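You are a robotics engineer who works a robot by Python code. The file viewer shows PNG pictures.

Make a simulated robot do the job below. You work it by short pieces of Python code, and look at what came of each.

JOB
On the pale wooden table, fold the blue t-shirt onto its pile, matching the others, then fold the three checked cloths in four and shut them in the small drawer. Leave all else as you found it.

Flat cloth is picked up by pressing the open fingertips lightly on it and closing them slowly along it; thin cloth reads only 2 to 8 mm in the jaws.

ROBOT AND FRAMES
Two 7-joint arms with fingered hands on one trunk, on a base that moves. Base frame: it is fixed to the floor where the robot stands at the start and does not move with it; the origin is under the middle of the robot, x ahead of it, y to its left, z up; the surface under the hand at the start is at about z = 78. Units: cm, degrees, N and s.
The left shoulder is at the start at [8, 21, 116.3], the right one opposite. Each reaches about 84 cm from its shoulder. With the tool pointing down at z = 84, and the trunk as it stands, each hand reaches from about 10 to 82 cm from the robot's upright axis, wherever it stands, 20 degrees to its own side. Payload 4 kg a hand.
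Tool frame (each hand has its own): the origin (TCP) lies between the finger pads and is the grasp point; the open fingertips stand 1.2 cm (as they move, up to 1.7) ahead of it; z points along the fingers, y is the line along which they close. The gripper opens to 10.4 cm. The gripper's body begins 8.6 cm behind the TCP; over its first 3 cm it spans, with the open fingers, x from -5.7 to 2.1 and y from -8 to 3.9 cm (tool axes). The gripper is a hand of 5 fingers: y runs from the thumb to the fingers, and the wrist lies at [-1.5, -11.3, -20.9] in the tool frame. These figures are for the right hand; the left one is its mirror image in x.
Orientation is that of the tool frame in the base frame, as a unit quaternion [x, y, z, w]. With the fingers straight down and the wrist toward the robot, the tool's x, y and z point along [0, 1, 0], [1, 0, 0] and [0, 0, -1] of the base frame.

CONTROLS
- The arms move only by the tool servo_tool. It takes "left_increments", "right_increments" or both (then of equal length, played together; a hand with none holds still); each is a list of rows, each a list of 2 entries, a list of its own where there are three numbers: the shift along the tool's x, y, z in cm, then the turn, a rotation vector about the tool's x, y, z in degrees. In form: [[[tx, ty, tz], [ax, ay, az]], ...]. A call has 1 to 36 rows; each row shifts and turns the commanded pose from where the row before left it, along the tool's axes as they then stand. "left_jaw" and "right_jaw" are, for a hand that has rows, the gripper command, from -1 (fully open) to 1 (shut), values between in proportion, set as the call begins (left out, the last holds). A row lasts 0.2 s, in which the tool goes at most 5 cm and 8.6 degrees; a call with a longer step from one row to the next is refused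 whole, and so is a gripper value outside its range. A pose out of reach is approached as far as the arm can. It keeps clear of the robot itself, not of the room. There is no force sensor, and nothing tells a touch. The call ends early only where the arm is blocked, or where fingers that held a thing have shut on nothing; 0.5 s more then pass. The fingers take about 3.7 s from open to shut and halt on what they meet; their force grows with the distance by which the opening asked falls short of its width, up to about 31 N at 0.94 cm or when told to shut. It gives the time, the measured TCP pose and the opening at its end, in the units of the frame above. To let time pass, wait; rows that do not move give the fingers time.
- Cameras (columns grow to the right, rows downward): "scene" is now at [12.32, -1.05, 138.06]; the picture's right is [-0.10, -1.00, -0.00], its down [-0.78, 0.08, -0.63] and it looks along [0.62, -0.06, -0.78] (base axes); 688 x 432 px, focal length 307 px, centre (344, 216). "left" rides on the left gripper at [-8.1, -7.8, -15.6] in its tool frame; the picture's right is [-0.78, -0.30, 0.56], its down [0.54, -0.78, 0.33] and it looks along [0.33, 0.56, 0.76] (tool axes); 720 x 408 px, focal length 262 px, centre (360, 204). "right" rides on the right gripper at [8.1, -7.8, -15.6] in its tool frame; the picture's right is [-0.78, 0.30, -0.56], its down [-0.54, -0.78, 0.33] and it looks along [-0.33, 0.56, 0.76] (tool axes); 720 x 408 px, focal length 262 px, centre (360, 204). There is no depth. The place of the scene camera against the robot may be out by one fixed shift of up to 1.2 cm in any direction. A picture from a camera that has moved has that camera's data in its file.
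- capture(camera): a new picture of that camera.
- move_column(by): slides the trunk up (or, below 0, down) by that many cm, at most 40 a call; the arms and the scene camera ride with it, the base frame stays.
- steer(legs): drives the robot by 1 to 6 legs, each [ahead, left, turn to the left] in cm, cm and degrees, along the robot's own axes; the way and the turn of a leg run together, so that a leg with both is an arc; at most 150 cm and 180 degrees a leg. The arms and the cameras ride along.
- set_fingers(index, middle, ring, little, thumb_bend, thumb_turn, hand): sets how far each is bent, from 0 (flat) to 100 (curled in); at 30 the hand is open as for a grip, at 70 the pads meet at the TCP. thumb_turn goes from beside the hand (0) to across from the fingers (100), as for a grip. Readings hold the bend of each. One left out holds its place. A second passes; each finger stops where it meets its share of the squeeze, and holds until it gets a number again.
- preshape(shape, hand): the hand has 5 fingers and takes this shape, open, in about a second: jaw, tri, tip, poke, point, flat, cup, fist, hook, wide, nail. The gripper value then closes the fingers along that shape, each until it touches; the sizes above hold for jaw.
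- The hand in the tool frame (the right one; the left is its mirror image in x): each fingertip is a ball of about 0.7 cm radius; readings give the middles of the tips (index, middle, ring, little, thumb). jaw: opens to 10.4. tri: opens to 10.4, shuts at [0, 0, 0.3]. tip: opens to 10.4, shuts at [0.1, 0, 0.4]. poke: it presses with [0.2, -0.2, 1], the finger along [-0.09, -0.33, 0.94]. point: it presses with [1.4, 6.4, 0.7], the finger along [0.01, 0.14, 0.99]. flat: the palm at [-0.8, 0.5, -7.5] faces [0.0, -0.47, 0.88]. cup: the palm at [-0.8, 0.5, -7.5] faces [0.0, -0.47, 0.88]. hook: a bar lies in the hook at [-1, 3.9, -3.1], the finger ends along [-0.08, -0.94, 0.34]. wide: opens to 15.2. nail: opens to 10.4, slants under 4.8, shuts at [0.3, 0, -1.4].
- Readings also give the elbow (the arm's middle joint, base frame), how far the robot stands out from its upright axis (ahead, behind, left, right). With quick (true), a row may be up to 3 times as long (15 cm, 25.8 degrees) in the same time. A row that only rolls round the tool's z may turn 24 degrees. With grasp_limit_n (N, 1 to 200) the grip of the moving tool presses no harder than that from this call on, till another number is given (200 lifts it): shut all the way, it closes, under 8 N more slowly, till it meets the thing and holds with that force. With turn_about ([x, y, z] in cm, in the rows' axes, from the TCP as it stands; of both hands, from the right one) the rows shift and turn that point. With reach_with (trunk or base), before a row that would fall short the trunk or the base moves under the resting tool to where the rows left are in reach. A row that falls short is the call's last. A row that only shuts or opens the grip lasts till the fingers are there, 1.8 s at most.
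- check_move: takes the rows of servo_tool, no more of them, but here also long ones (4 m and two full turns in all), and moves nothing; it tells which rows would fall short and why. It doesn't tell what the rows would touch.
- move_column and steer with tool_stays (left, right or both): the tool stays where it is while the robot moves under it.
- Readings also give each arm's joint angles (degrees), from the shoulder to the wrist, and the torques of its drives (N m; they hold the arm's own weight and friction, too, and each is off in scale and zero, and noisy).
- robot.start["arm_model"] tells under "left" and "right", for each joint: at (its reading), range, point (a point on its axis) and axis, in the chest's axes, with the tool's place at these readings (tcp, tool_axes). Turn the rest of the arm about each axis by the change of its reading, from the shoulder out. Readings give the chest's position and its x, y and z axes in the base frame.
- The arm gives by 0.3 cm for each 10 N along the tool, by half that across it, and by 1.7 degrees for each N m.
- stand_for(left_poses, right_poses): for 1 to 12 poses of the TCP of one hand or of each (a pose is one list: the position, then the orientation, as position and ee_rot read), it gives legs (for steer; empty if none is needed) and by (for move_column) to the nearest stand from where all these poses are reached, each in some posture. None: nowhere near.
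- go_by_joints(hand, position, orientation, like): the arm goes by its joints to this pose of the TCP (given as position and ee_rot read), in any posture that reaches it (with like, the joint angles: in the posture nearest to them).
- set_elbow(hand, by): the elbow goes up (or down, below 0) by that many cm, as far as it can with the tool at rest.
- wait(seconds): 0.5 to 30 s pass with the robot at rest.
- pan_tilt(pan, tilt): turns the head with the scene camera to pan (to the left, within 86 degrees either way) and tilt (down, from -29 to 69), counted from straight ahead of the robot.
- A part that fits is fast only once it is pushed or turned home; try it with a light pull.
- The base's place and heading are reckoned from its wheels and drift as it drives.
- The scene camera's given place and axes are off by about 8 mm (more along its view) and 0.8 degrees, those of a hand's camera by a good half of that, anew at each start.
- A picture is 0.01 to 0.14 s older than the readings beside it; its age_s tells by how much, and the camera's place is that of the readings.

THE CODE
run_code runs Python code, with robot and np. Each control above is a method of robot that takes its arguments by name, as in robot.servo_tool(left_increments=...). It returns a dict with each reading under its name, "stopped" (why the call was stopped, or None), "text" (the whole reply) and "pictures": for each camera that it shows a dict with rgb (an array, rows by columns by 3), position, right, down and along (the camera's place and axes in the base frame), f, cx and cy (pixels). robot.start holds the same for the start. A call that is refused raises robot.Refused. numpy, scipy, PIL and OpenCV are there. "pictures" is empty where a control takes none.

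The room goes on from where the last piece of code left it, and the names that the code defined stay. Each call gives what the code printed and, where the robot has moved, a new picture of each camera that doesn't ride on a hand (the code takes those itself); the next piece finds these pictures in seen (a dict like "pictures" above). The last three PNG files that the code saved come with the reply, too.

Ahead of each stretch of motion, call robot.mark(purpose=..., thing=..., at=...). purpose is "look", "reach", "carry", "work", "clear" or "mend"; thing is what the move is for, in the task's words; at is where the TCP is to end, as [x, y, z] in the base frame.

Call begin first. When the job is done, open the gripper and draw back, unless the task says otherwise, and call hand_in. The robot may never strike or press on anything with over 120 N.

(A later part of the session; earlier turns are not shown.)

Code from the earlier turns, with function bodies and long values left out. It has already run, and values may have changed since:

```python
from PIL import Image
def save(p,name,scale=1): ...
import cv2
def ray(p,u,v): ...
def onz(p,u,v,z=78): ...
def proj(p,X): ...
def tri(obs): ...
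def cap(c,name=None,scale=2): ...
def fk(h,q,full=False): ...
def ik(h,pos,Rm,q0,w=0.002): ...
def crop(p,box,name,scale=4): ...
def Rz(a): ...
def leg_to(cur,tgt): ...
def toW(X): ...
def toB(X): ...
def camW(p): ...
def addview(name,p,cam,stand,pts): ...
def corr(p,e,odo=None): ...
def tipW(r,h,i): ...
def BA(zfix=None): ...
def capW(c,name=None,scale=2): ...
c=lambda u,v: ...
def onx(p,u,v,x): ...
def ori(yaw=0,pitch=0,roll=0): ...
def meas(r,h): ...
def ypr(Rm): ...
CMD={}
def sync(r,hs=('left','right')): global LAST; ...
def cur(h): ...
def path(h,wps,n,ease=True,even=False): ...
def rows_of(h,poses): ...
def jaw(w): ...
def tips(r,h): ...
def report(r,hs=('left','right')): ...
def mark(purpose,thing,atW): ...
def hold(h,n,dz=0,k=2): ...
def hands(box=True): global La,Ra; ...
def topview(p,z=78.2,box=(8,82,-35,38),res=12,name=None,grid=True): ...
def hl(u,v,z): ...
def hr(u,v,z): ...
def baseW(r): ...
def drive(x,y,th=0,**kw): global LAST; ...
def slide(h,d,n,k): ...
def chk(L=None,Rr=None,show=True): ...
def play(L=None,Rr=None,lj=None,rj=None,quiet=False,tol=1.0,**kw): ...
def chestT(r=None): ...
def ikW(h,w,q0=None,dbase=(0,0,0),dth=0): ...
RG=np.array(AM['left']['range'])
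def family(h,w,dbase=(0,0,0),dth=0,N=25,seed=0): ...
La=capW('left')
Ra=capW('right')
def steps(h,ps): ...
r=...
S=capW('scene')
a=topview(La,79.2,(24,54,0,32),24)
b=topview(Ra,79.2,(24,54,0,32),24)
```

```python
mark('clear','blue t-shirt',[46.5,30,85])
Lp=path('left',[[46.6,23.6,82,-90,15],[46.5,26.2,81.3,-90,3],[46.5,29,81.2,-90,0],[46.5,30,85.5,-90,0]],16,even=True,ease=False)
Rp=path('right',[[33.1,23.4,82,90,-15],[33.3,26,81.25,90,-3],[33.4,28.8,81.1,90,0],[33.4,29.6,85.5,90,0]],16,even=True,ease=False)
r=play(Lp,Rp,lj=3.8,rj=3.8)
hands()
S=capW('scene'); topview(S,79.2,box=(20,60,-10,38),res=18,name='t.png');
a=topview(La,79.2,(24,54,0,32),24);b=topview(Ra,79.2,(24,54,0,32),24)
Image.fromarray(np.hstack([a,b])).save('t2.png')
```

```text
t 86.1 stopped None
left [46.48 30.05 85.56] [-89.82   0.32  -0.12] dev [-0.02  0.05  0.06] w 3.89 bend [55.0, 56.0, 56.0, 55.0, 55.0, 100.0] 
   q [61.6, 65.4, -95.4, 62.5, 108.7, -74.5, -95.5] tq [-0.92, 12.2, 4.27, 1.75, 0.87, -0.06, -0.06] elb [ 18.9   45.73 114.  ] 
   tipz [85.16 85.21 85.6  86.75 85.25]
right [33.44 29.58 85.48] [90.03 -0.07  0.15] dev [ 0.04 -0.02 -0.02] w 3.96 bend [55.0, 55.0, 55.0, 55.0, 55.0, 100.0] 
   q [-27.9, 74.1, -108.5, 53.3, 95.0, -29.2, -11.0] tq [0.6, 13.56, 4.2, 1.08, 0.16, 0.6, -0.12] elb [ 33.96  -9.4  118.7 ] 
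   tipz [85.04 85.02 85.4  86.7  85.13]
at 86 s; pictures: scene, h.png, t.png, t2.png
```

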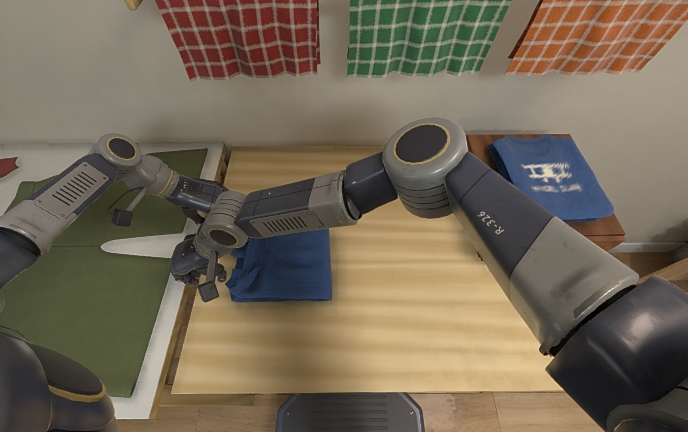

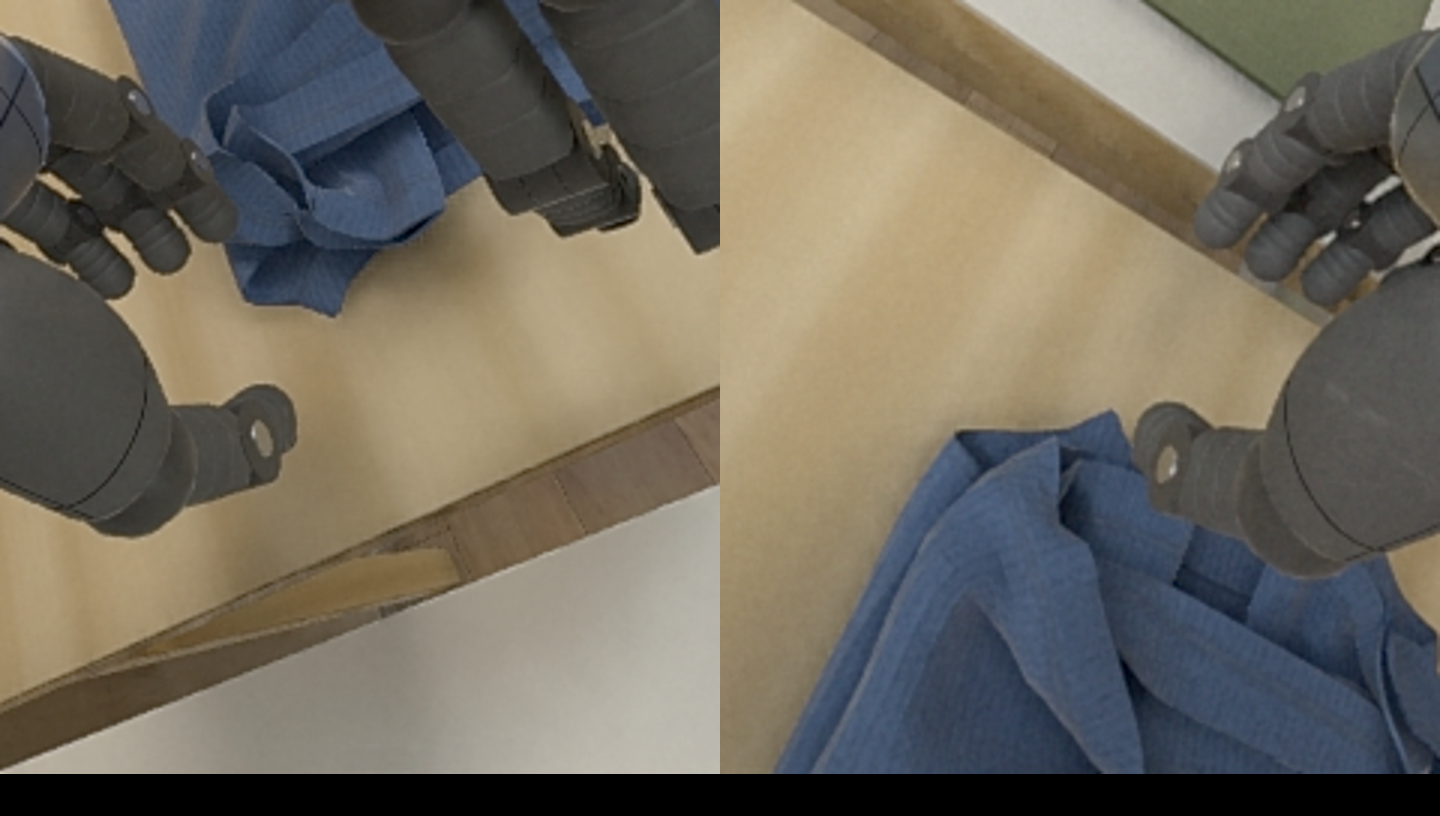

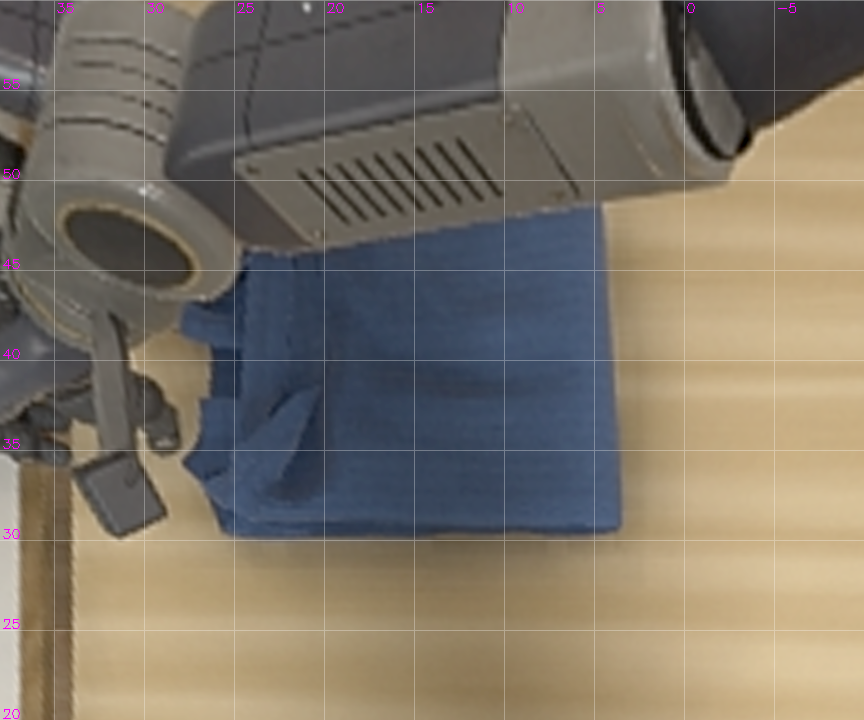

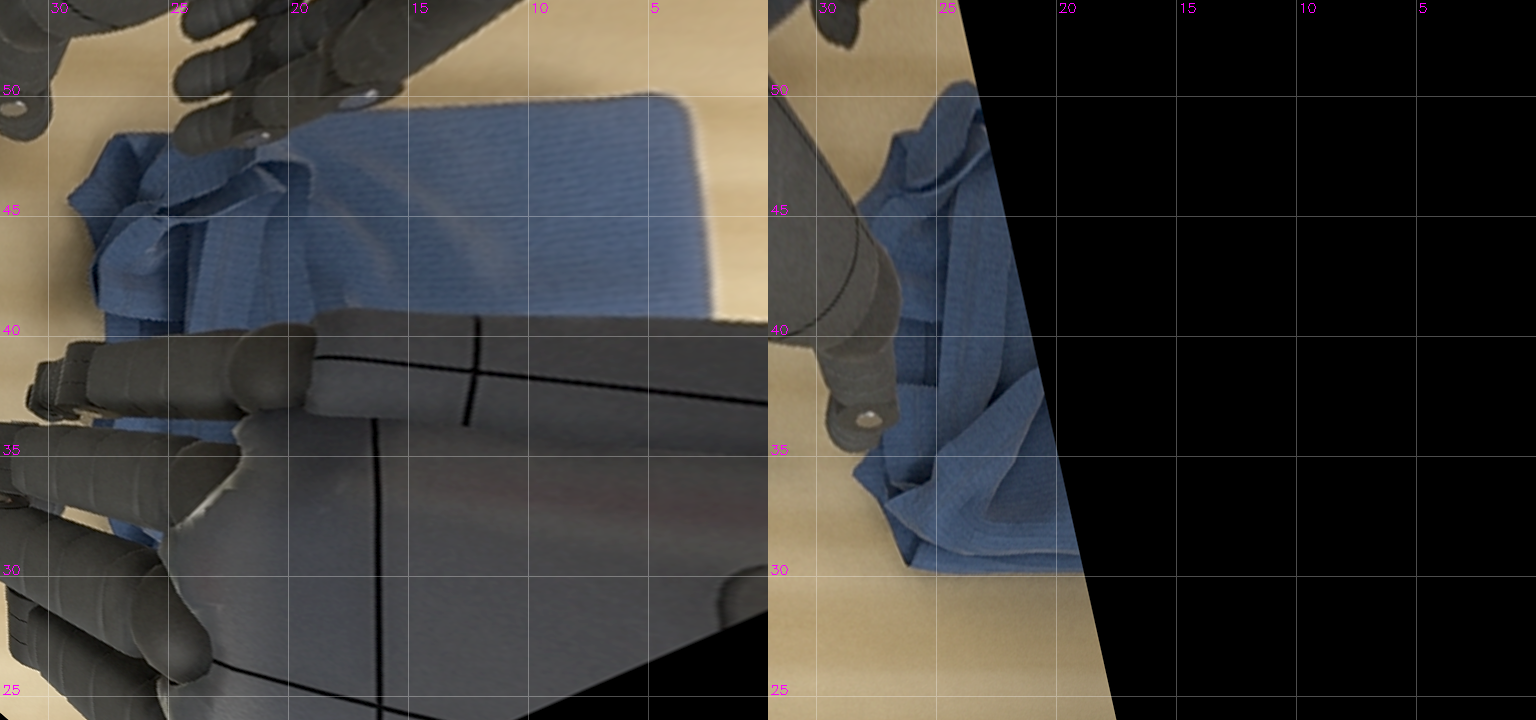

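```python
b=baseW(LAST);yc=10
for bx,dz in [(-26,0),(-32,0),(-38,0),(-32,-10),(-38,-10),(-38,-20),(-44,-10)]:
    db=(bx-b[0],yc-b[1],dz);print(bx,dz)
    q=np.array([70,40,-120,90,0,-40,60.])
    for w in [[21,yc+7,85,0,0,0],[10,yc+9,82,0,35,-10],[8,yc+7,77.5,0,65,-20],[11.7,yc+7,78.3,0,65,-20],[25,yc+7,100,0,20,-20]]:
        q,e=ikW('left',w,q,db);C,CA=chestT();el=C+db+CA@fk('left',q,True)[2][3];print('   ',w,q.round(),round(e,2),el.round())
```

```text
-26 0
    [21, 17, 85, 0, 0, 0] [ 39.  43. -98.  97.   8. -74.  67.] 0.0 [ -3.  46. 104.]
    [10, 19, 82, 0, 35, -10] [  35.   45. -145.  100.  -36.  -94.  124.] 3.85 [ -0.  45. 106.]
    [8, 17, 77.5, 0, 65, -20] [  25.   15. -145.   36.  -78. -108.  163.] 3.08 [-10.  36.  98.]
    [11.7, 17, 78.3, 0, 65, -20] [  48.   18. -145.   42.  -99.  -95.  162.] 2.34 [-12.  40.  98.]
    [25, 17, 100, 0, 20, -20] [  38.   95. -124.  115.    4.  -51.  131.] 0.0 [  5.  51. 130.]
-32 0
    [21, 17, 85, 0, 0, 0] [ 30.  52. -94.  85.  18. -67.  68.] 0.0 [ -5.  45. 108.]
    [10, 19, 82, 0, 35, -10] [  60.   42. -145.   96.  -54.  -66.  121.] 0.78 [-14.  51. 105.]
    [8, 17, 77.5, 0, 65, -20] [  59.   19. -145.   46. -107.  -86.  163.] 0.96 [-19.  42.  98.]
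    [11.7, 17, 78.3, 0, 65, -20] [  57.   23. -141.   52. -107.  -79.  162.] 0.0 [-18.  43.  99.]
    [25, 17, 100, 0, 20, -20] [  29.  103. -130.  102.    5.  -40.  142.] 0.01 [  1.  47. 134.]
-38 0
    [21, 17, 85, 0, 0, 0] [ 23.  58. -92.  71.  26. -59.  65.] 0.0 [ -7.  43. 111.]
    [10, 19, 82, 0, 35, -10] [  44.   51. -139.   90.  -45.  -67.  131.] 0.0 [-13.  49. 109.]
    [8, 17, 77.5, 0, 65, -20] [  26.   32. -145.   46.  -73.  -92.  165.] 0.0 [-15.  40. 102.]
    [11.7, 17, 78.3, 0, 65, -20] [  23.   35. -141.   44.  -72.  -88.  167.] 0.0 [-13.  40. 103.]
    [25, 17, 100, 0, 20, -20] [  16.  109. -145.   89.    1.  -29.  163.] 0.0 [ -4.  40. 138.]
-32 -10
    [21, 17, 85, 0, 0, 0] [ 29.  63. -88.  95.  30. -79.  67.] 0.0 [ -2.  46. 103.]
    [10, 19, 82, 0, 35, -10] [  47.   60. -143.  116.  -40.  -82.  121.] 0.0 [ -7.  52. 103.]
    [8, 17, 77.5, 0, 65, -20] [  48.   31. -145.   72.  -90.  -92.  143.] 3.95 [-14.  44.  91.]
    [11.7, 17, 78.3, 0, 65, -20] [  67.   34. -145.   79. -102.  -71.  147.] 1.27 [-18.  48.  92.]
    [25, 17, 100, 0, 20, -20] [  32.  122. -124.  107.   25.  -32.  135.] 0.01 [ -4.  46. 133.]
-38 -10
    [21, 17, 85, 0, 0, 0] [ 24.  68. -86.  81.  36. -71.  62.] 0.0 [ -5.  45. 105.]
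    [10, 19, 82, 0, 35, -10] [  51.   57. -131.  109.  -36.  -67.  114.] 0.0 [-15.  53. 101.]
    [8, 17, 77.5, 0, 65, -20] [  51.   41. -145.   78.  -88.  -80.  148.] 0.0 [-18.  48.  95.]
    [11.7, 17, 78.3, 0, 65, -20] [  47.   43. -139.   75.  -86.  -76.  149.] 0.0 [-16.  48.  95.]
    [25, 17, 100, 0, 20, -20] [  24.  122. -133.   93.   27.  -22.  138.] 0.01 [ -8.  43. 133.]
-38 -20
    [21, 17, 85, 0, 0, 0] [ 23.  80. -79.  85.  47. -80.  59.] 0.0 [ -4.  45. 100.]
    [10, 19, 82, 0, 35, -10] [  53.   62. -117.  124.  -21.  -71.   96.] 0.0 [-15.  54.  93.]
    [8, 17, 77.5, 0, 65, -20] [  47.   56. -145.  101.  -75.  -84.  136.] 0.0 [-13.  51.  91.]
    [11.7, 17, 78.3, 0, 65, -20] [  45.   59. -139.   98.  -72.  -79.  138.] 0.0 [-12.  51.  92.]
    [25, 17, 100, 0, 20, -20] [ 36.  90. -73.  91.  52. -59.  64.] 0.01 [ -7.  50. 105.]
-44 -10
    [21, 17, 85, 0, 0, 0] [ 17.  72. -85.  65.  42. -63.  55.] 0.0 [ -9.  42. 107.]
    [10, 19, 82, 0, 35, -10] [  53.   49. -116.  100.  -34.  -52.  101.] 0.0 [-23.  51.  97.]
    [8, 17, 77.5, 0, 65, -20] [  39.   46. -138.   70.  -79.  -78.  153.] 0.0 [-19.  46.  96.]
    [11.7, 17, 78.3, 0, 65, -20] [  35.   48. -133.   67.  -77.  -74.  156.] 0.0 [-18.  46.  97.]
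    [25, 17, 100, 0, 20, -20] [  14.  120. -145.   78.   26.  -11.  145.] 0.01 [-12.  38. 133.]
at 86 s; pictures: none, as the robot has not moved
```

```python
def family(h,w,dbase=(0,0,0),dth=0,N=25,seed=0):
    rs=np.random.RandomState(seed);out=[]
    for i in range(N):
        q0=np.array([rs.uniform(-20,100),rs.uniform(-50,90),rs.uniform(-140,20),rs.uniform(30,130),rs.uniform(-120,120),rs.uniform(-100,100),rs.uniform(-120,120)])
        q,e=ikW(h,w,q0,dbase,dth)
        if e<0.1: out.append((np.min(np.minimum(q-RG[:,0],RG[:,1]-q)),q))
    out.sort(key=lambda a:-a[0]); return out
for bx,dz in [(-32,0),(-40,0),(-40,-12),(-46,-12)]:
  db=(bx-b[0],yc-b[1],dz)
  for w in [[11.7,yc+7,78.3,0,60,-20],[11.7,yc+7,78.3,-20,60,0]]:
    print(bx,dz,w)
    for m,q in family('left',w,db,N=24)[:4]:
        C,CA=chestT();print('   ',round(m),q.round(),(C+db+CA@fk('left',q,True)[2][3]).round())
```

```text
-32 0 [11.7, 17, 78.3, 0, 60, -20]
    54 [-27. -12.   2.  59.  11.  53.   2.] [-32.  35.  97.]
    53 [ -0. -13. -13.  59.  -4.  52.  10.] [-33.  32.  97.]
    53 [  4. -13. -15.  59.  -6.  52.  11.] [-33.  31.  98.]
    52 [  8. -14. -18.  59.  -9.  53.  12.] [-33.  31.  98.]
-32 0 [11.7, 17, 78.3, -20, 60, 0]
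    52 [-32. -14.   7.  61.   6.  49.  -3.] [-32.  36.  98.]
    52 [ -3. -14.  -9.  61. -11.  49.   6.] [-33.  32.  98.]
    52 [  1. -14. -11.  61. -13.  50.   7.] [-33.  32.  98.]
    52 [  6. -14. -14.  61. -16.  50.   8.] [-33.  31.  98.]
-40 0 [11.7, 17, 78.3, 0, 60, -20]
    46 [ 47.   1. -64.  48.   1.  49.  10.] [-34.  32.  96.]
    46 [ 38.   1. -54.  48.   0.  49.  10.] [-34.  32.  96.]
    46 [ 37.   1. -53.  48.   0.  49.  10.] [-34.  32.  96.]
    46 [ -5.   0. -10.  48.  -1.  49.  11.] [-34.  32.  96.]
-40 0 [11.7, 17, 78.3, -20, 60, 0]
    49 [ 45.  -1. -56.  51. -13.  47.   9.] [-34.  31.  96.]
    49 [ 42.  -1. -53.  51. -12.  47.   9.] [-34.  31.  96.]
    49 [ -3.  -0.  -9.  51. -11.  47.   8.] [-34.  32.  96.]
    49 [ 11.  -0. -22.  51. -11.  47.   8.] [-34.  32.  96.]
-40 -12 [11.7, 17, 78.3, 0, 60, -20]
    56 [-22. -10.   5.  83.   2.  26.   9.] [-39.  34.  85.]
    56 [  0. -10. -12.  82. -11.  26.  18.] [-39.  32.  85.]
    56 [-31. -10.  12.  82.   7.  26.   6.] [-38.  35.  85.]
    56 [  2. -10. -14.  82. -12.  26.  19.] [-39.  32.  85.]
-40 -12 [11.7, 17, 78.3, -20, 60, 0]
    56 [ -3. -10.  -7.  84. -24.  24.  22.] [-39.  32.  85.]
    56 [ -3. -10.  -8.  84. -24.  24.  22.] [-39.  32.  85.]
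    56 [ 10. -10. -18.  84. -31.  25.  27.] [-39.  31.  85.]
    55 [ 14. -11. -21.  84. -33.  26.  28.] [-39.  30.  85.]
-46 -12 [11.7, 17, 78.3, 0, 60, -20]
    68 [ 39.   2. -53.  73.  -5.  24.  16.] [-39.  32.  84.]
    68 [ 38.   2. -52.  73.  -5.  24.  16.] [-39.  32.  84.]
    68 [ 36.   2. -50.  73.  -5.  24.  16.] [-39.  32.  84.]
    68 [ 39.   2. -53.  73.  -5.  24.  16.] [-39.  32.  84.]
-46 -12 [11.7, 17, 78.3, -20, 60, 0]
    68 [ 39.   2. -51.  75. -22.  23.  22.] [-39.  32.  84.]
    68 [ 34.   2. -45.  75. -22.  23.  23.] [-39.  32.  84.]
    68 [ 31.   2. -42.  75. -23.  23.  23.] [-39.  32.  84.]
    67 [ 21.   1. -31.  75. -24.  23.  24.] [-39.  32.  84.]
at 86 s; pictures: none, as the robot has not moved
```

```python
mark('reach','blue t-shirt, middle of the folded bundle',[39.5,14,80])
Rp=path('right',[[33,22,90,82],[36,0,95,45],[42,-24,97,0]],22)
Lp=path('left',[[46,28,87.5,-90],[43,20,87,-90],[39.5,14,84.5,-90]],22,even=True)
print(steps('left',Lp),steps('right',Rp))
r=play(Lp,Rp,lj=10.0)
La=capW('left','l.png');Ra=capW('right','r.png')
S=capW('scene'); topview(S,79.2,box=(20,60,-10,38),res=18,name='t.png');
chk(path('left',[[39.5,14,79.8,-90],[40,8,79.8,-45],[41,1,79.8,-1]],30))
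```

```text
(np.float64(1.9), np.float64(0.0)) (np.float64(3.5), np.float64(6.2))
t 91.7 stopped None
left [39.53 13.92 84.52] [-89.82   0.22  -0.08] dev [ 0.03 -0.08  0.02] w 9.74 bend [31.0, 32.0, 32.0, 32.0, 33.0, 97.0] 
   q [60.6, 61.5, -107.8, 90.2, 95.6, -54.8, -67.1] tq [-0.42, 8.45, 4.18, 3.03, 0.65, 0.5, 0.02] elb [ 18.98  44.89 112.5 ] 
   tipz [84.26 84.19 84.53 86.36 84.31]
right [ 42.04 -23.99  96.92] [ 0.14 -0.2   0.16] dev [ 0.04  0.01 -0.08] w 3.96 bend [55.0, 55.0, 55.0, 55.0, 55.0, 100.0] 
   q [67.0, 97.0, -116.7, 123.4, 39.6, -49.5, 80.2] tq [0.48, 8.26, 3.81, 2.04, -0.51, 0.1, -0.04] elb [ 17.35 -49.29 130.9 ] 
   tipz [96.47 96.46 96.83 98.13 96.58]
every row is in reach
at 92 s; pictures: scene, l.png, r.png, t.png
```

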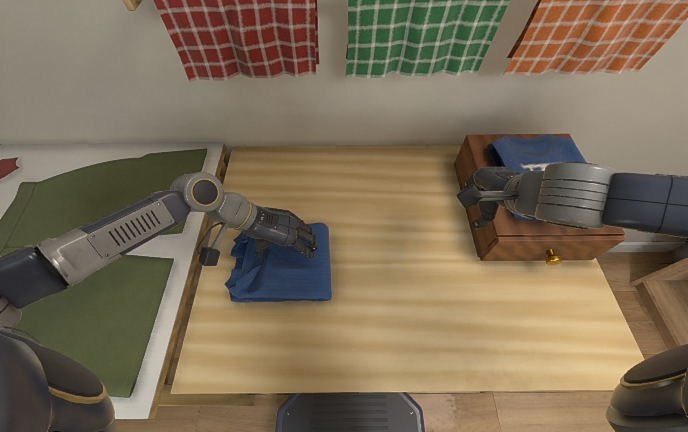

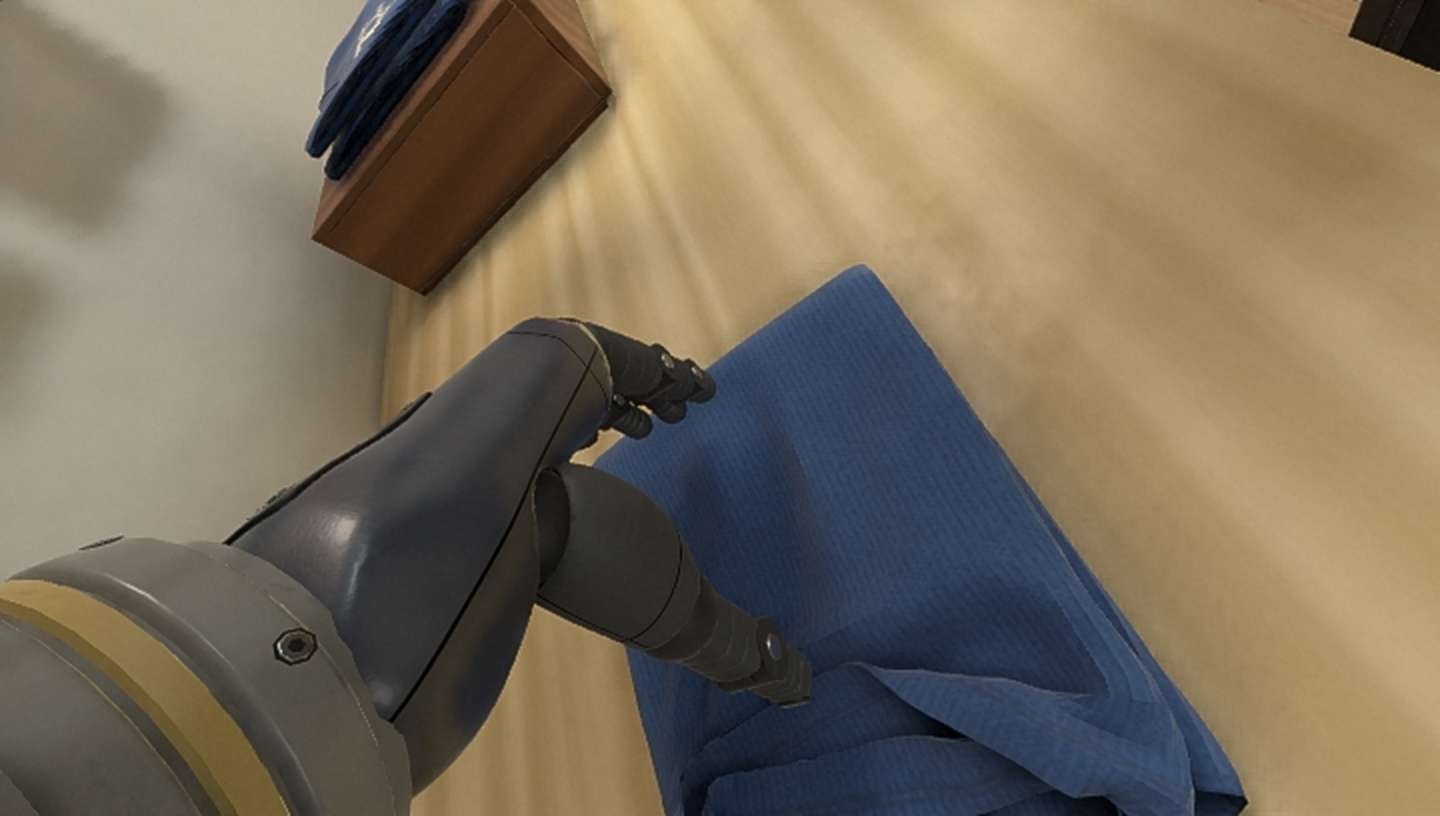

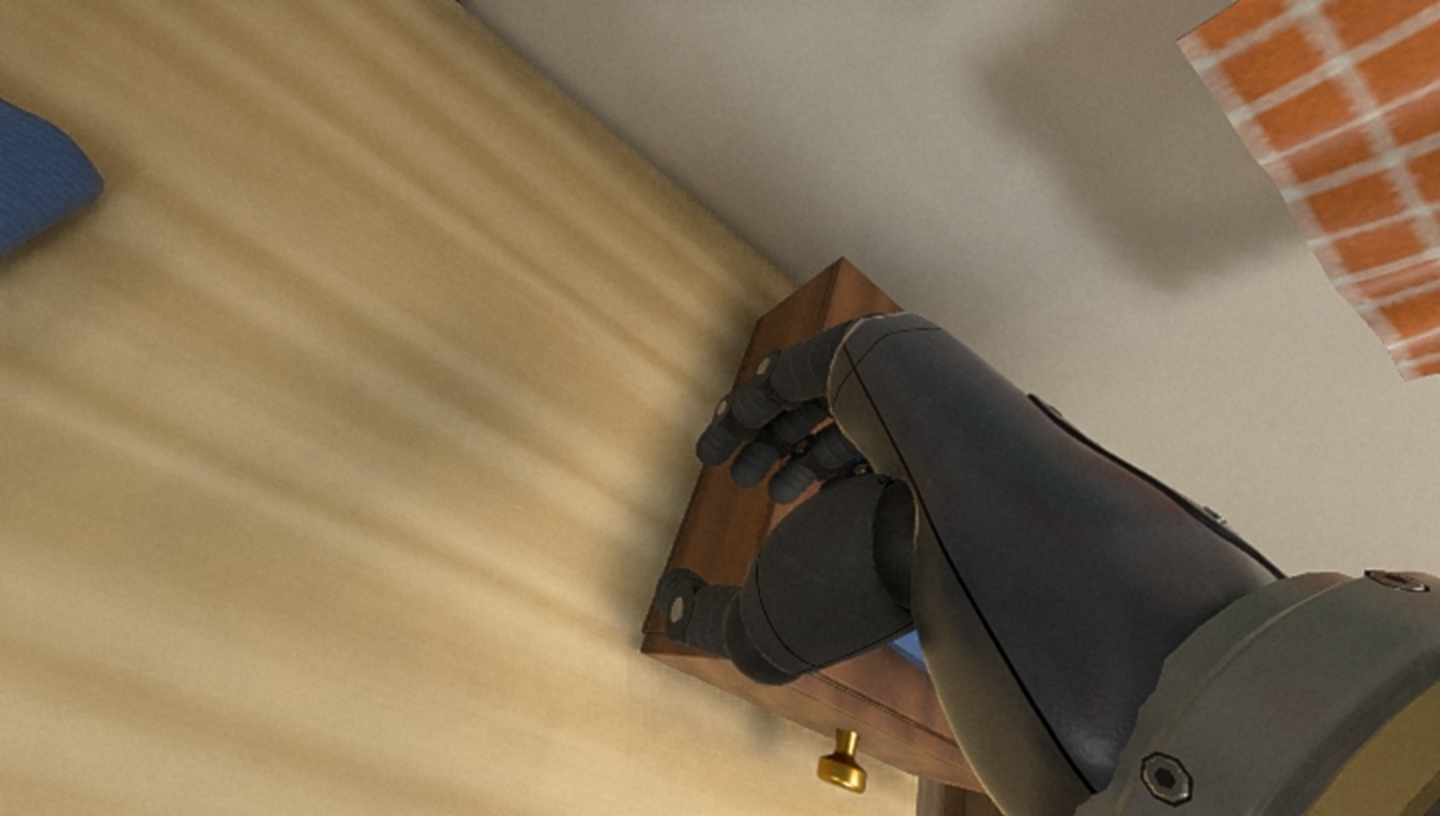

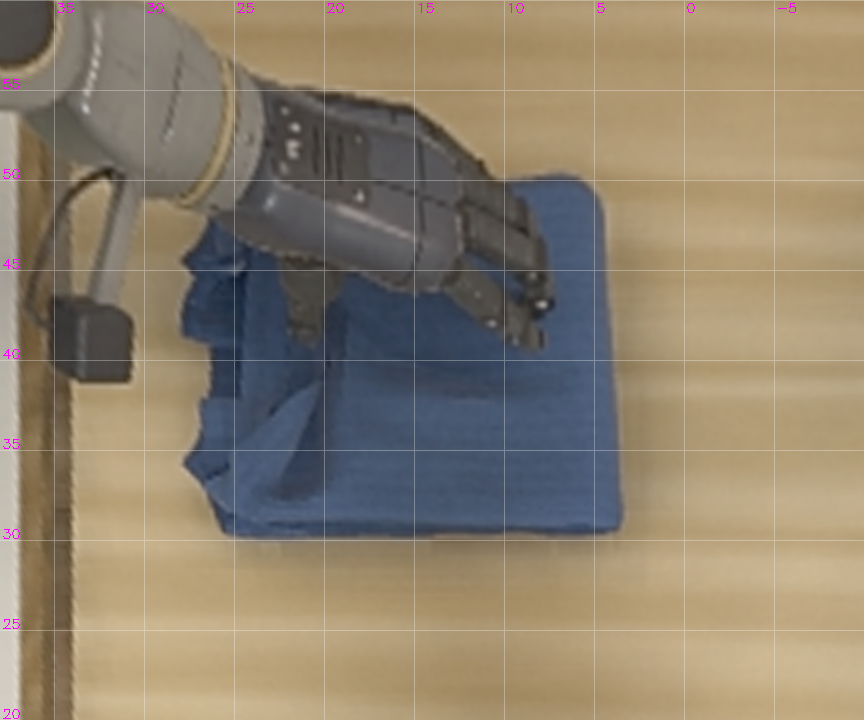

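```python
r=play(path('left',[[39.6,13.3,79.75,-90]],6))
d=meas(r,'left')[0][2]-CMD['left'][0][2]
print('give',d)
```

```text
t 93.4 stopped None
left [39.56 13.27 79.88] [-89.82   0.32  -0.12] dev [-0.04 -0.03  0.13] w 9.64 bend [31.0, 32.0, 32.0, 32.0, 34.0, 97.0] 
   q [59.0, 55.6, -109.5, 83.4, 93.5, -52.2, -71.9] tq [-0.51, 8.04, 2.95, 3.26, 0.45, 0.31, 0.02] elb [ 18.92  43.25 110.  ] 
   tipz [79.63 79.56 79.9  81.72 79.66]
give 0.12999999999999545
at 93 s; pictures: scene
```

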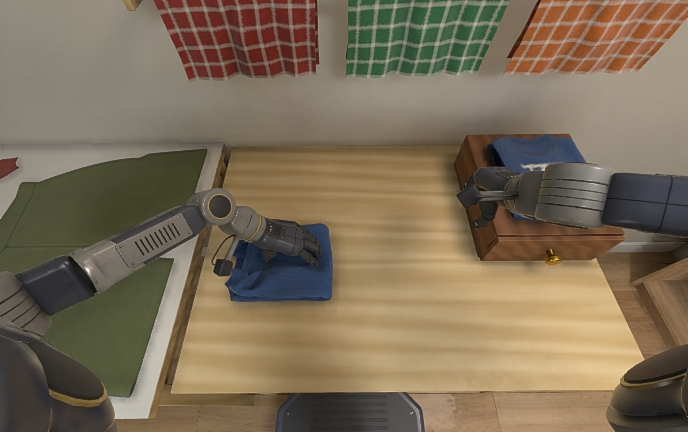

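```python
mark('work','blue t-shirt, turn the bundle and slide its collar end to the edge',[21,1,79.8])
Lp=np.vstack([path('left',[[39.6,13.3,79.55,-90,-2]],2,ease=False)])
c0=CMD['left']; CMD['left']=(Lp[-1][:3],ori(*Lp[-1][3:]))
Lp=np.vstack([Lp,path('left',[[40,7.5,79.55,-46,-2],[40.5,1,79.55,-2,-2]],24)]); CMD['left']=c0
r=play(Lp)
La=capW('left','l.png')
S=capW('scene'); topview(S,79.2,box=(10,60,-22,26),res=18,name='t.png');
```

```text
t 99.0 stopped None
left [40.64  0.9  79.81] [-2.16 -1.59  0.37] dev [ 0.14 -0.1   0.26] w 9.14 bend [32.0, 31.0, 31.0, 32.0, 38.0, 98.0] 
   q [35.9, 9.1, -82.8, 93.8, -17.1, -70.6, 49.0] tq [-0.47, 1.38, 0.39, 4.69, -0.03, 0.48, 0.01] elb [10.03 25.03 96.6 ] 
   tipz [79.37 79.24 79.63 81.5  79.74]
at 100 s; pictures: scene, l.png, t.png
```

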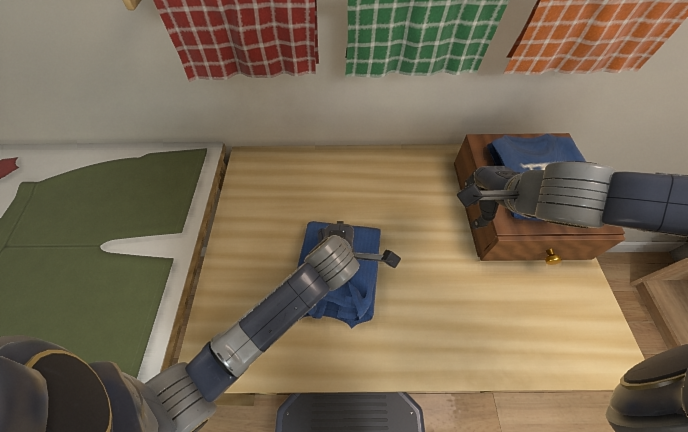

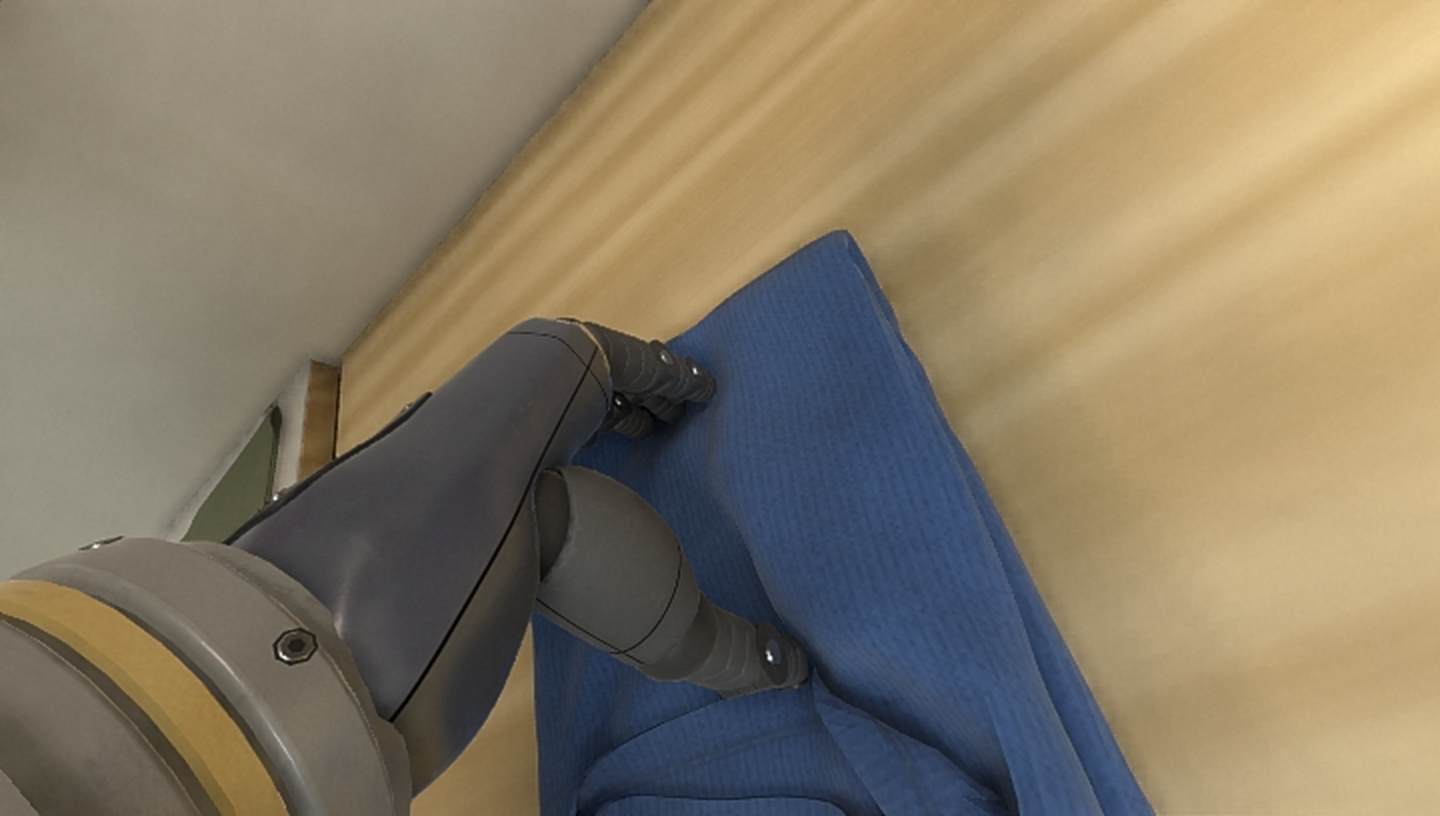

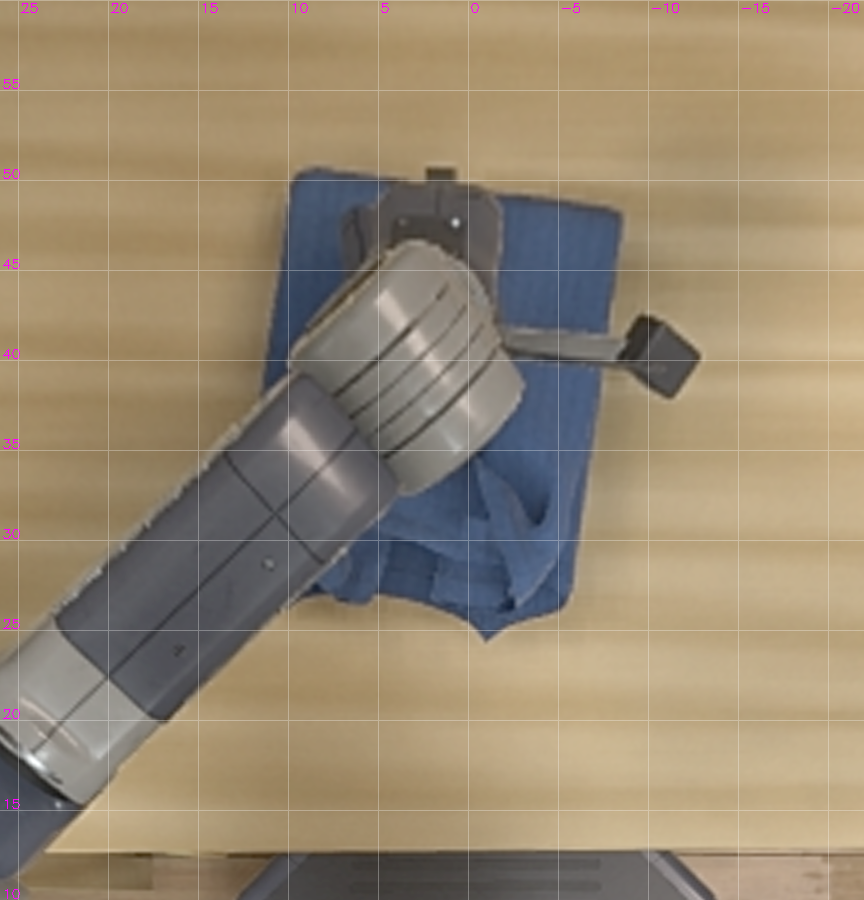

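```python
r=play(path('left',[[40,1,79.55,6,-2]],4),quiet=True)
b=baseW(r)
r=drive(b[0]-16.8,b[1],b[2])
report(r)
La=capW('left','l.png')
S=capW('scene'); topview(S,78.8,box=(0,45,-22,26),res=18,name='t.png');
```

```text
base [-17.38  -0.09  -0.4 ] None
t 109.0 stopped None
left [23.27  0.84 79.83] [ 5.74 -1.47  0.26] dev [0. 0. 0.] w 8.91 bend [37.0, 32.0, 32.0, 32.0, 38.0, 98.0] 
   q [28.7, 10.1, -79.5, 93.0, -20.5, -76.0, 60.0] tq [-0.35, 1.13, 0.1, 4.2, 0.0, -0.04, 0.0] elb [-5.94 24.89 96.6 ] 
   tipz [79.11 79.23 79.68 81.53 79.84]
right [ 24.98 -24.13  96.95] [-0.27 -0.2   0.16] dev [0. 0. 0.] w 3.96 bend [55.0, 55.0, 55.0, 55.0, 55.0, 100.0] 
   q [67.0, 97.2, -116.5, 123.4, 40.0, -49.5, 80.1] tq [0.68, 8.39, 3.58, 1.59, -0.5, 0.16, -0.07] elb [  0.15 -49.18 130.9 ] 
   tipz [96.5  96.49 96.86 98.16 96.61]
at 110 s; pictures: scene, l.png, t.png
```

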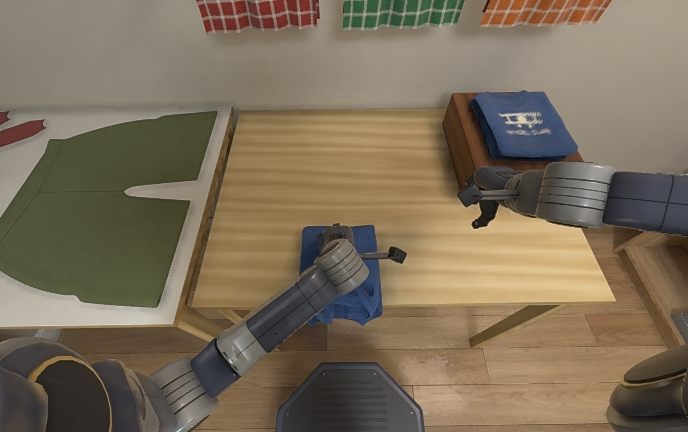

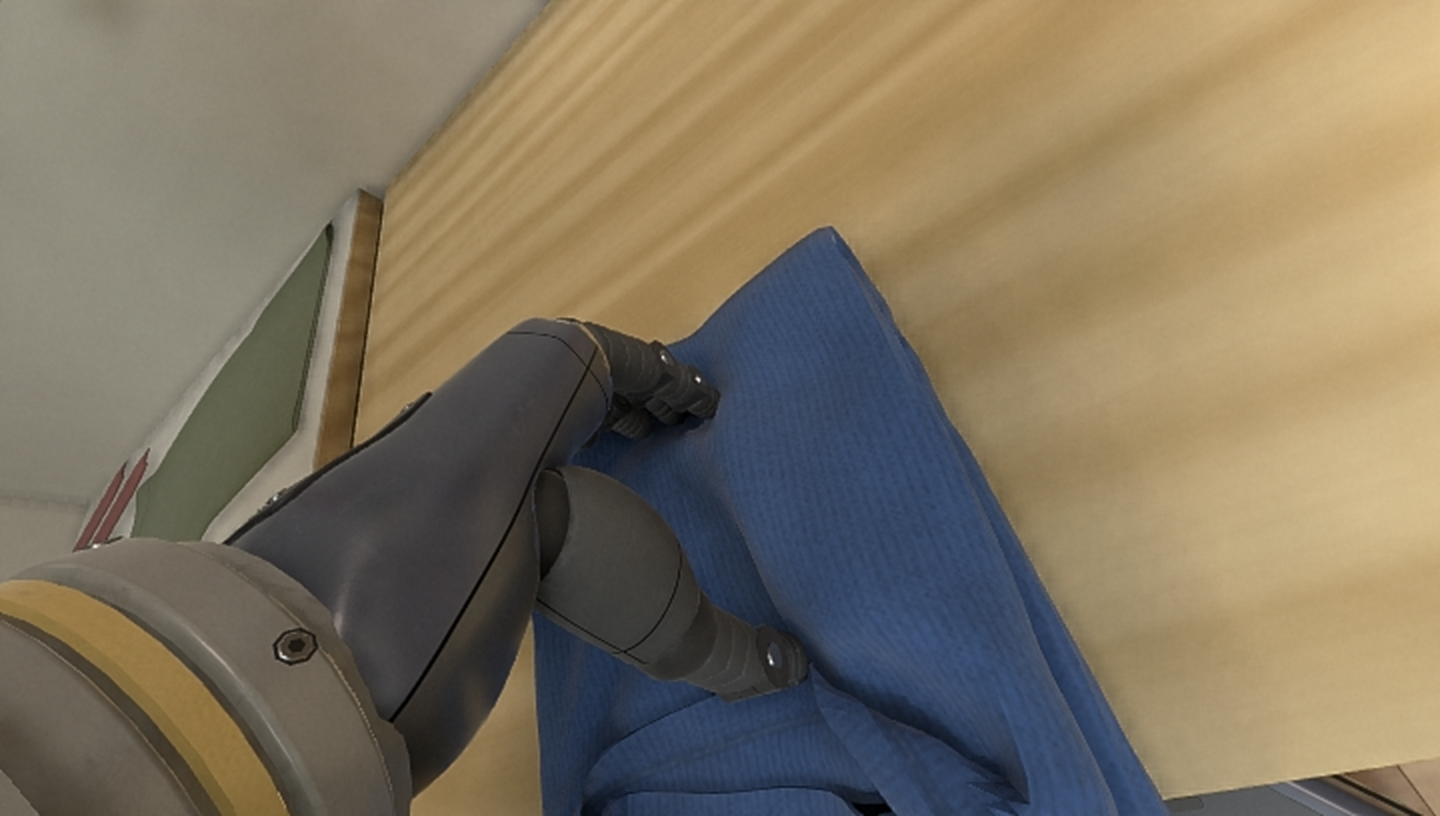

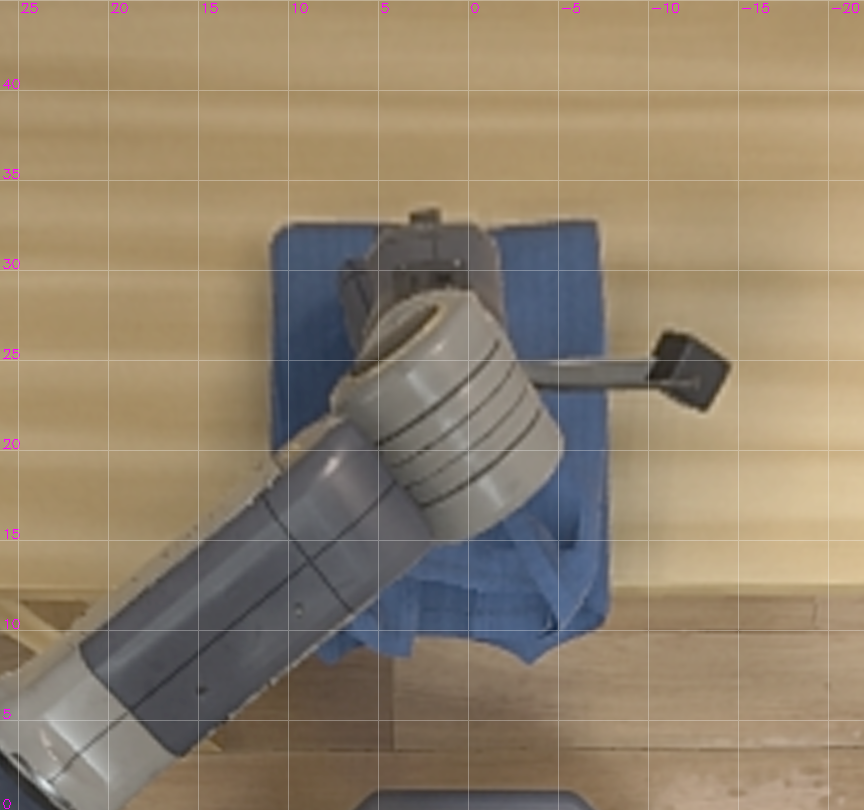

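```python
c=cur('left')
Lp=np.vstack([slide('left',[-2.0,0,0],4,4),[[c[0]-2,c[1],z,c[3],c[4],0] for z in (80.6,82.3,84.5)]])
r=play(Lp,quiet=True)
La=capW('left','l.png')
S=capW('scene'); topview(S,78.8,box=(0,45,-22,26),res=18,name='t.png');
b=baseW(r);yc=1.7
for bx in (-34,-38,-42):
  db=(bx-b[0],yc-b[1],0)
  q=np.array(r['left_joint angles'])
  for w in [[0,yc+8,82,0,30,-10],[3,yc+8,78,0,60,-20],[11.5,yc+7,78.3,0,60,-20],[22,yc+7,92,0,35,-20],[28,yc+7,106,0,10,-20]]:
    q,e=ikW('left',w,q,db);C,CA=chestT();print(bx,w,q.round(),round(e,2),(C+db+CA@fk('left',q,True)[2][3]).round())
```

```text
-34 [0, 9.7, 82, 0, 30, -10] [-23. -37. -10. 104. -91. -24. 103.] 0.01 [-44.  31. 103.]
-34 [3, 9.7, 78, 0, 60, -20] [ -63.  -23.    9.   63. -136.  -66.  166.] 0.0 [-32.  35.  99.]
-34 [11.5, 8.7, 78.3, 0, 60, -20] [ -85.  -16.   37.   57. -138.  -57.  170.] 0.0 [-28.  32.  98.]
-34 [22, 8.7, 92, 0, 35, -20] [ -87.    5.   81.   95. -159.   24.  170.] 0.01 [-28.  20.  96.]
-34 [28, 8.7, 106, 0, 10, -20] [ -19.   40.   28.   88. -162.   78.  170.] 4.0 [ -9.  16. 102.]
-38 [0, 9.7, 82, 0, 30, -10] [ 13. -35. -21. 102. -41.  -2.  38.] 0.0 [-48.  19. 103.]
-38 [3, 9.7, 78, 0, 60, -20] [ 24. -19. -19.  60. -27.  57.  22.] 0.0 [-41.  18.  99.]
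-38 [11.5, 8.7, 78.3, 0, 60, -20] [ 21.  -4. -31.  52.  -8.  50.  14.] 0.0 [-34.  22.  96.]
-38 [22, 8.7, 92, 0, 35, -20] [ 22.  10. -36.  87.  10. -21.  13.] 0.0 [-27.  25.  96.]
-38 [28, 8.7, 106, 0, 10, -20] [ 11.  50. -29.  79.  24. -71.  28.] 0.0 [ -9.  28. 106.]
-42 [0, 9.7, 82, 0, 30, -10] [ 11. -26. -22.  99. -36.  -7.  37.] 0.0 [-49.  21. 100.]
-42 [3, 9.7, 78, 0, 60, -20] [ 22. -13. -23.  57. -19.  54.  19.] 0.0 [-42.  20.  97.]
-42 [11.5, 8.7, 78.3, 0, 60, -20] [ 11.   4. -27.  46.   1.  49.  11.] 0.0 [-34.  24.  96.]
-42 [22, 8.7, 92, 0, 35, -20] [ 14.  18. -29.  78.  12. -20.  13.] 0.0 [-27.  25.  97.]
-42 [28, 8.7, 106, 0, 10, -20] [  7.  55. -24.  67.  24. -67.  24.] 0.0 [-11.  26. 107.]
at 114 s; pictures: scene, l.png, t.png
```

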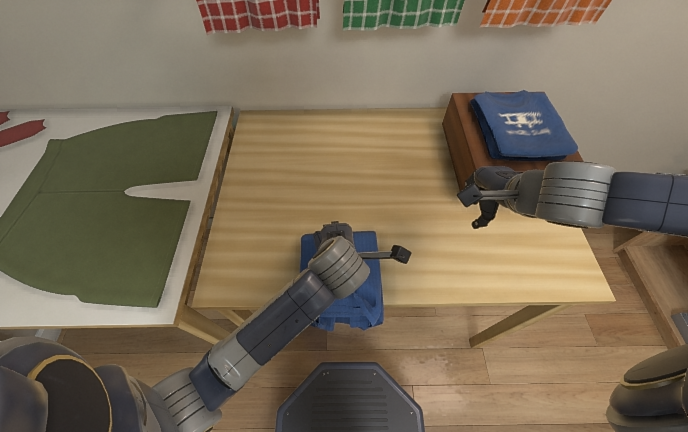

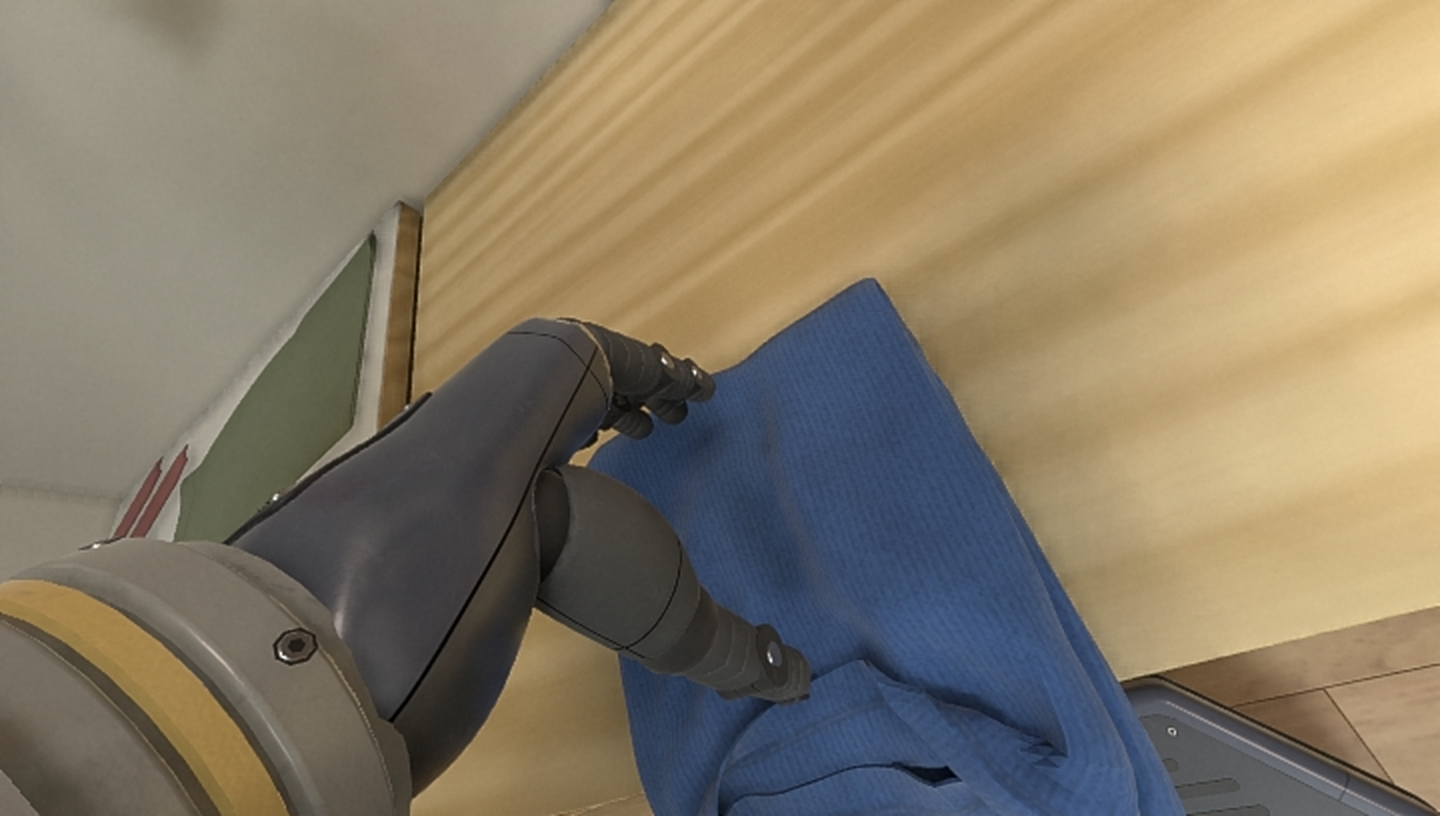

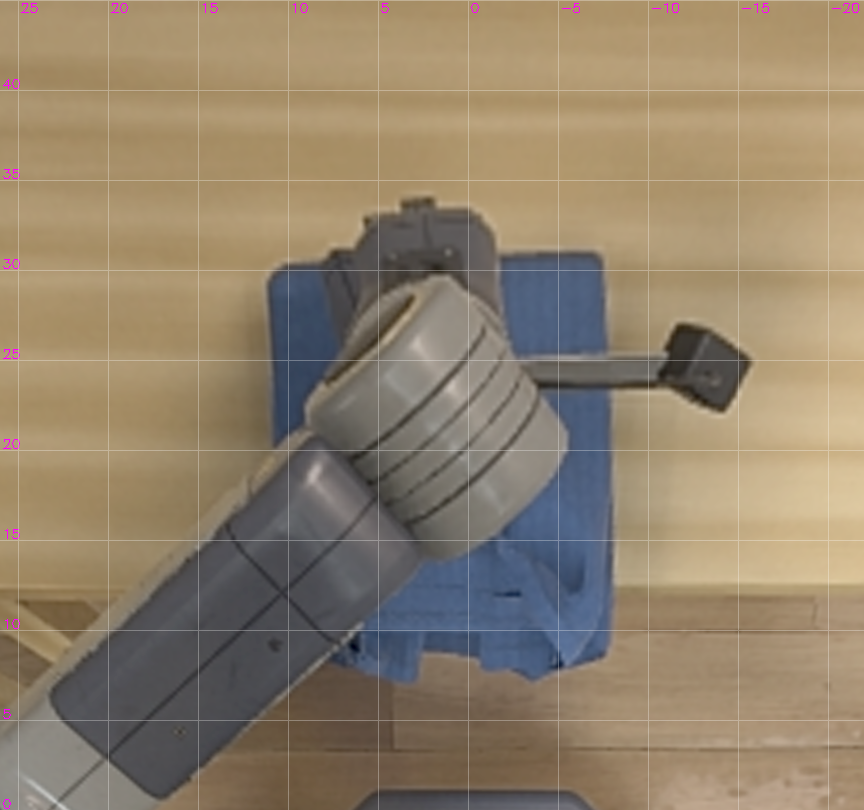

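```python
mark('look','floor behind the robot',cur('left'))
r=robot.pan_tilt(pan=86,tilt=45);LAST=r
S=capW('scene')
im=np.ascontiguousarray(np.array(Image.fromarray(S['rgb']).resize((1376,864))))
for x in range(-120,21,20):
    for y in range(-40,161,20):
        if (np.array([x,y,0])-S['position'])@S['along']>0:
            u,v=(2*proj(S,[x,y,0])).astype(int);cv2.circle(im,(int(u),int(v)),3,(255,0,0),-1);cv2.putText(im,'%d,%d'%(x,y),(int(u)+3,int(v)),0,0.4,(255,255,0),1)
Image.fromarray(im).save('s.png')
```

```text
at 116 s; pictures: scene, s.png
```

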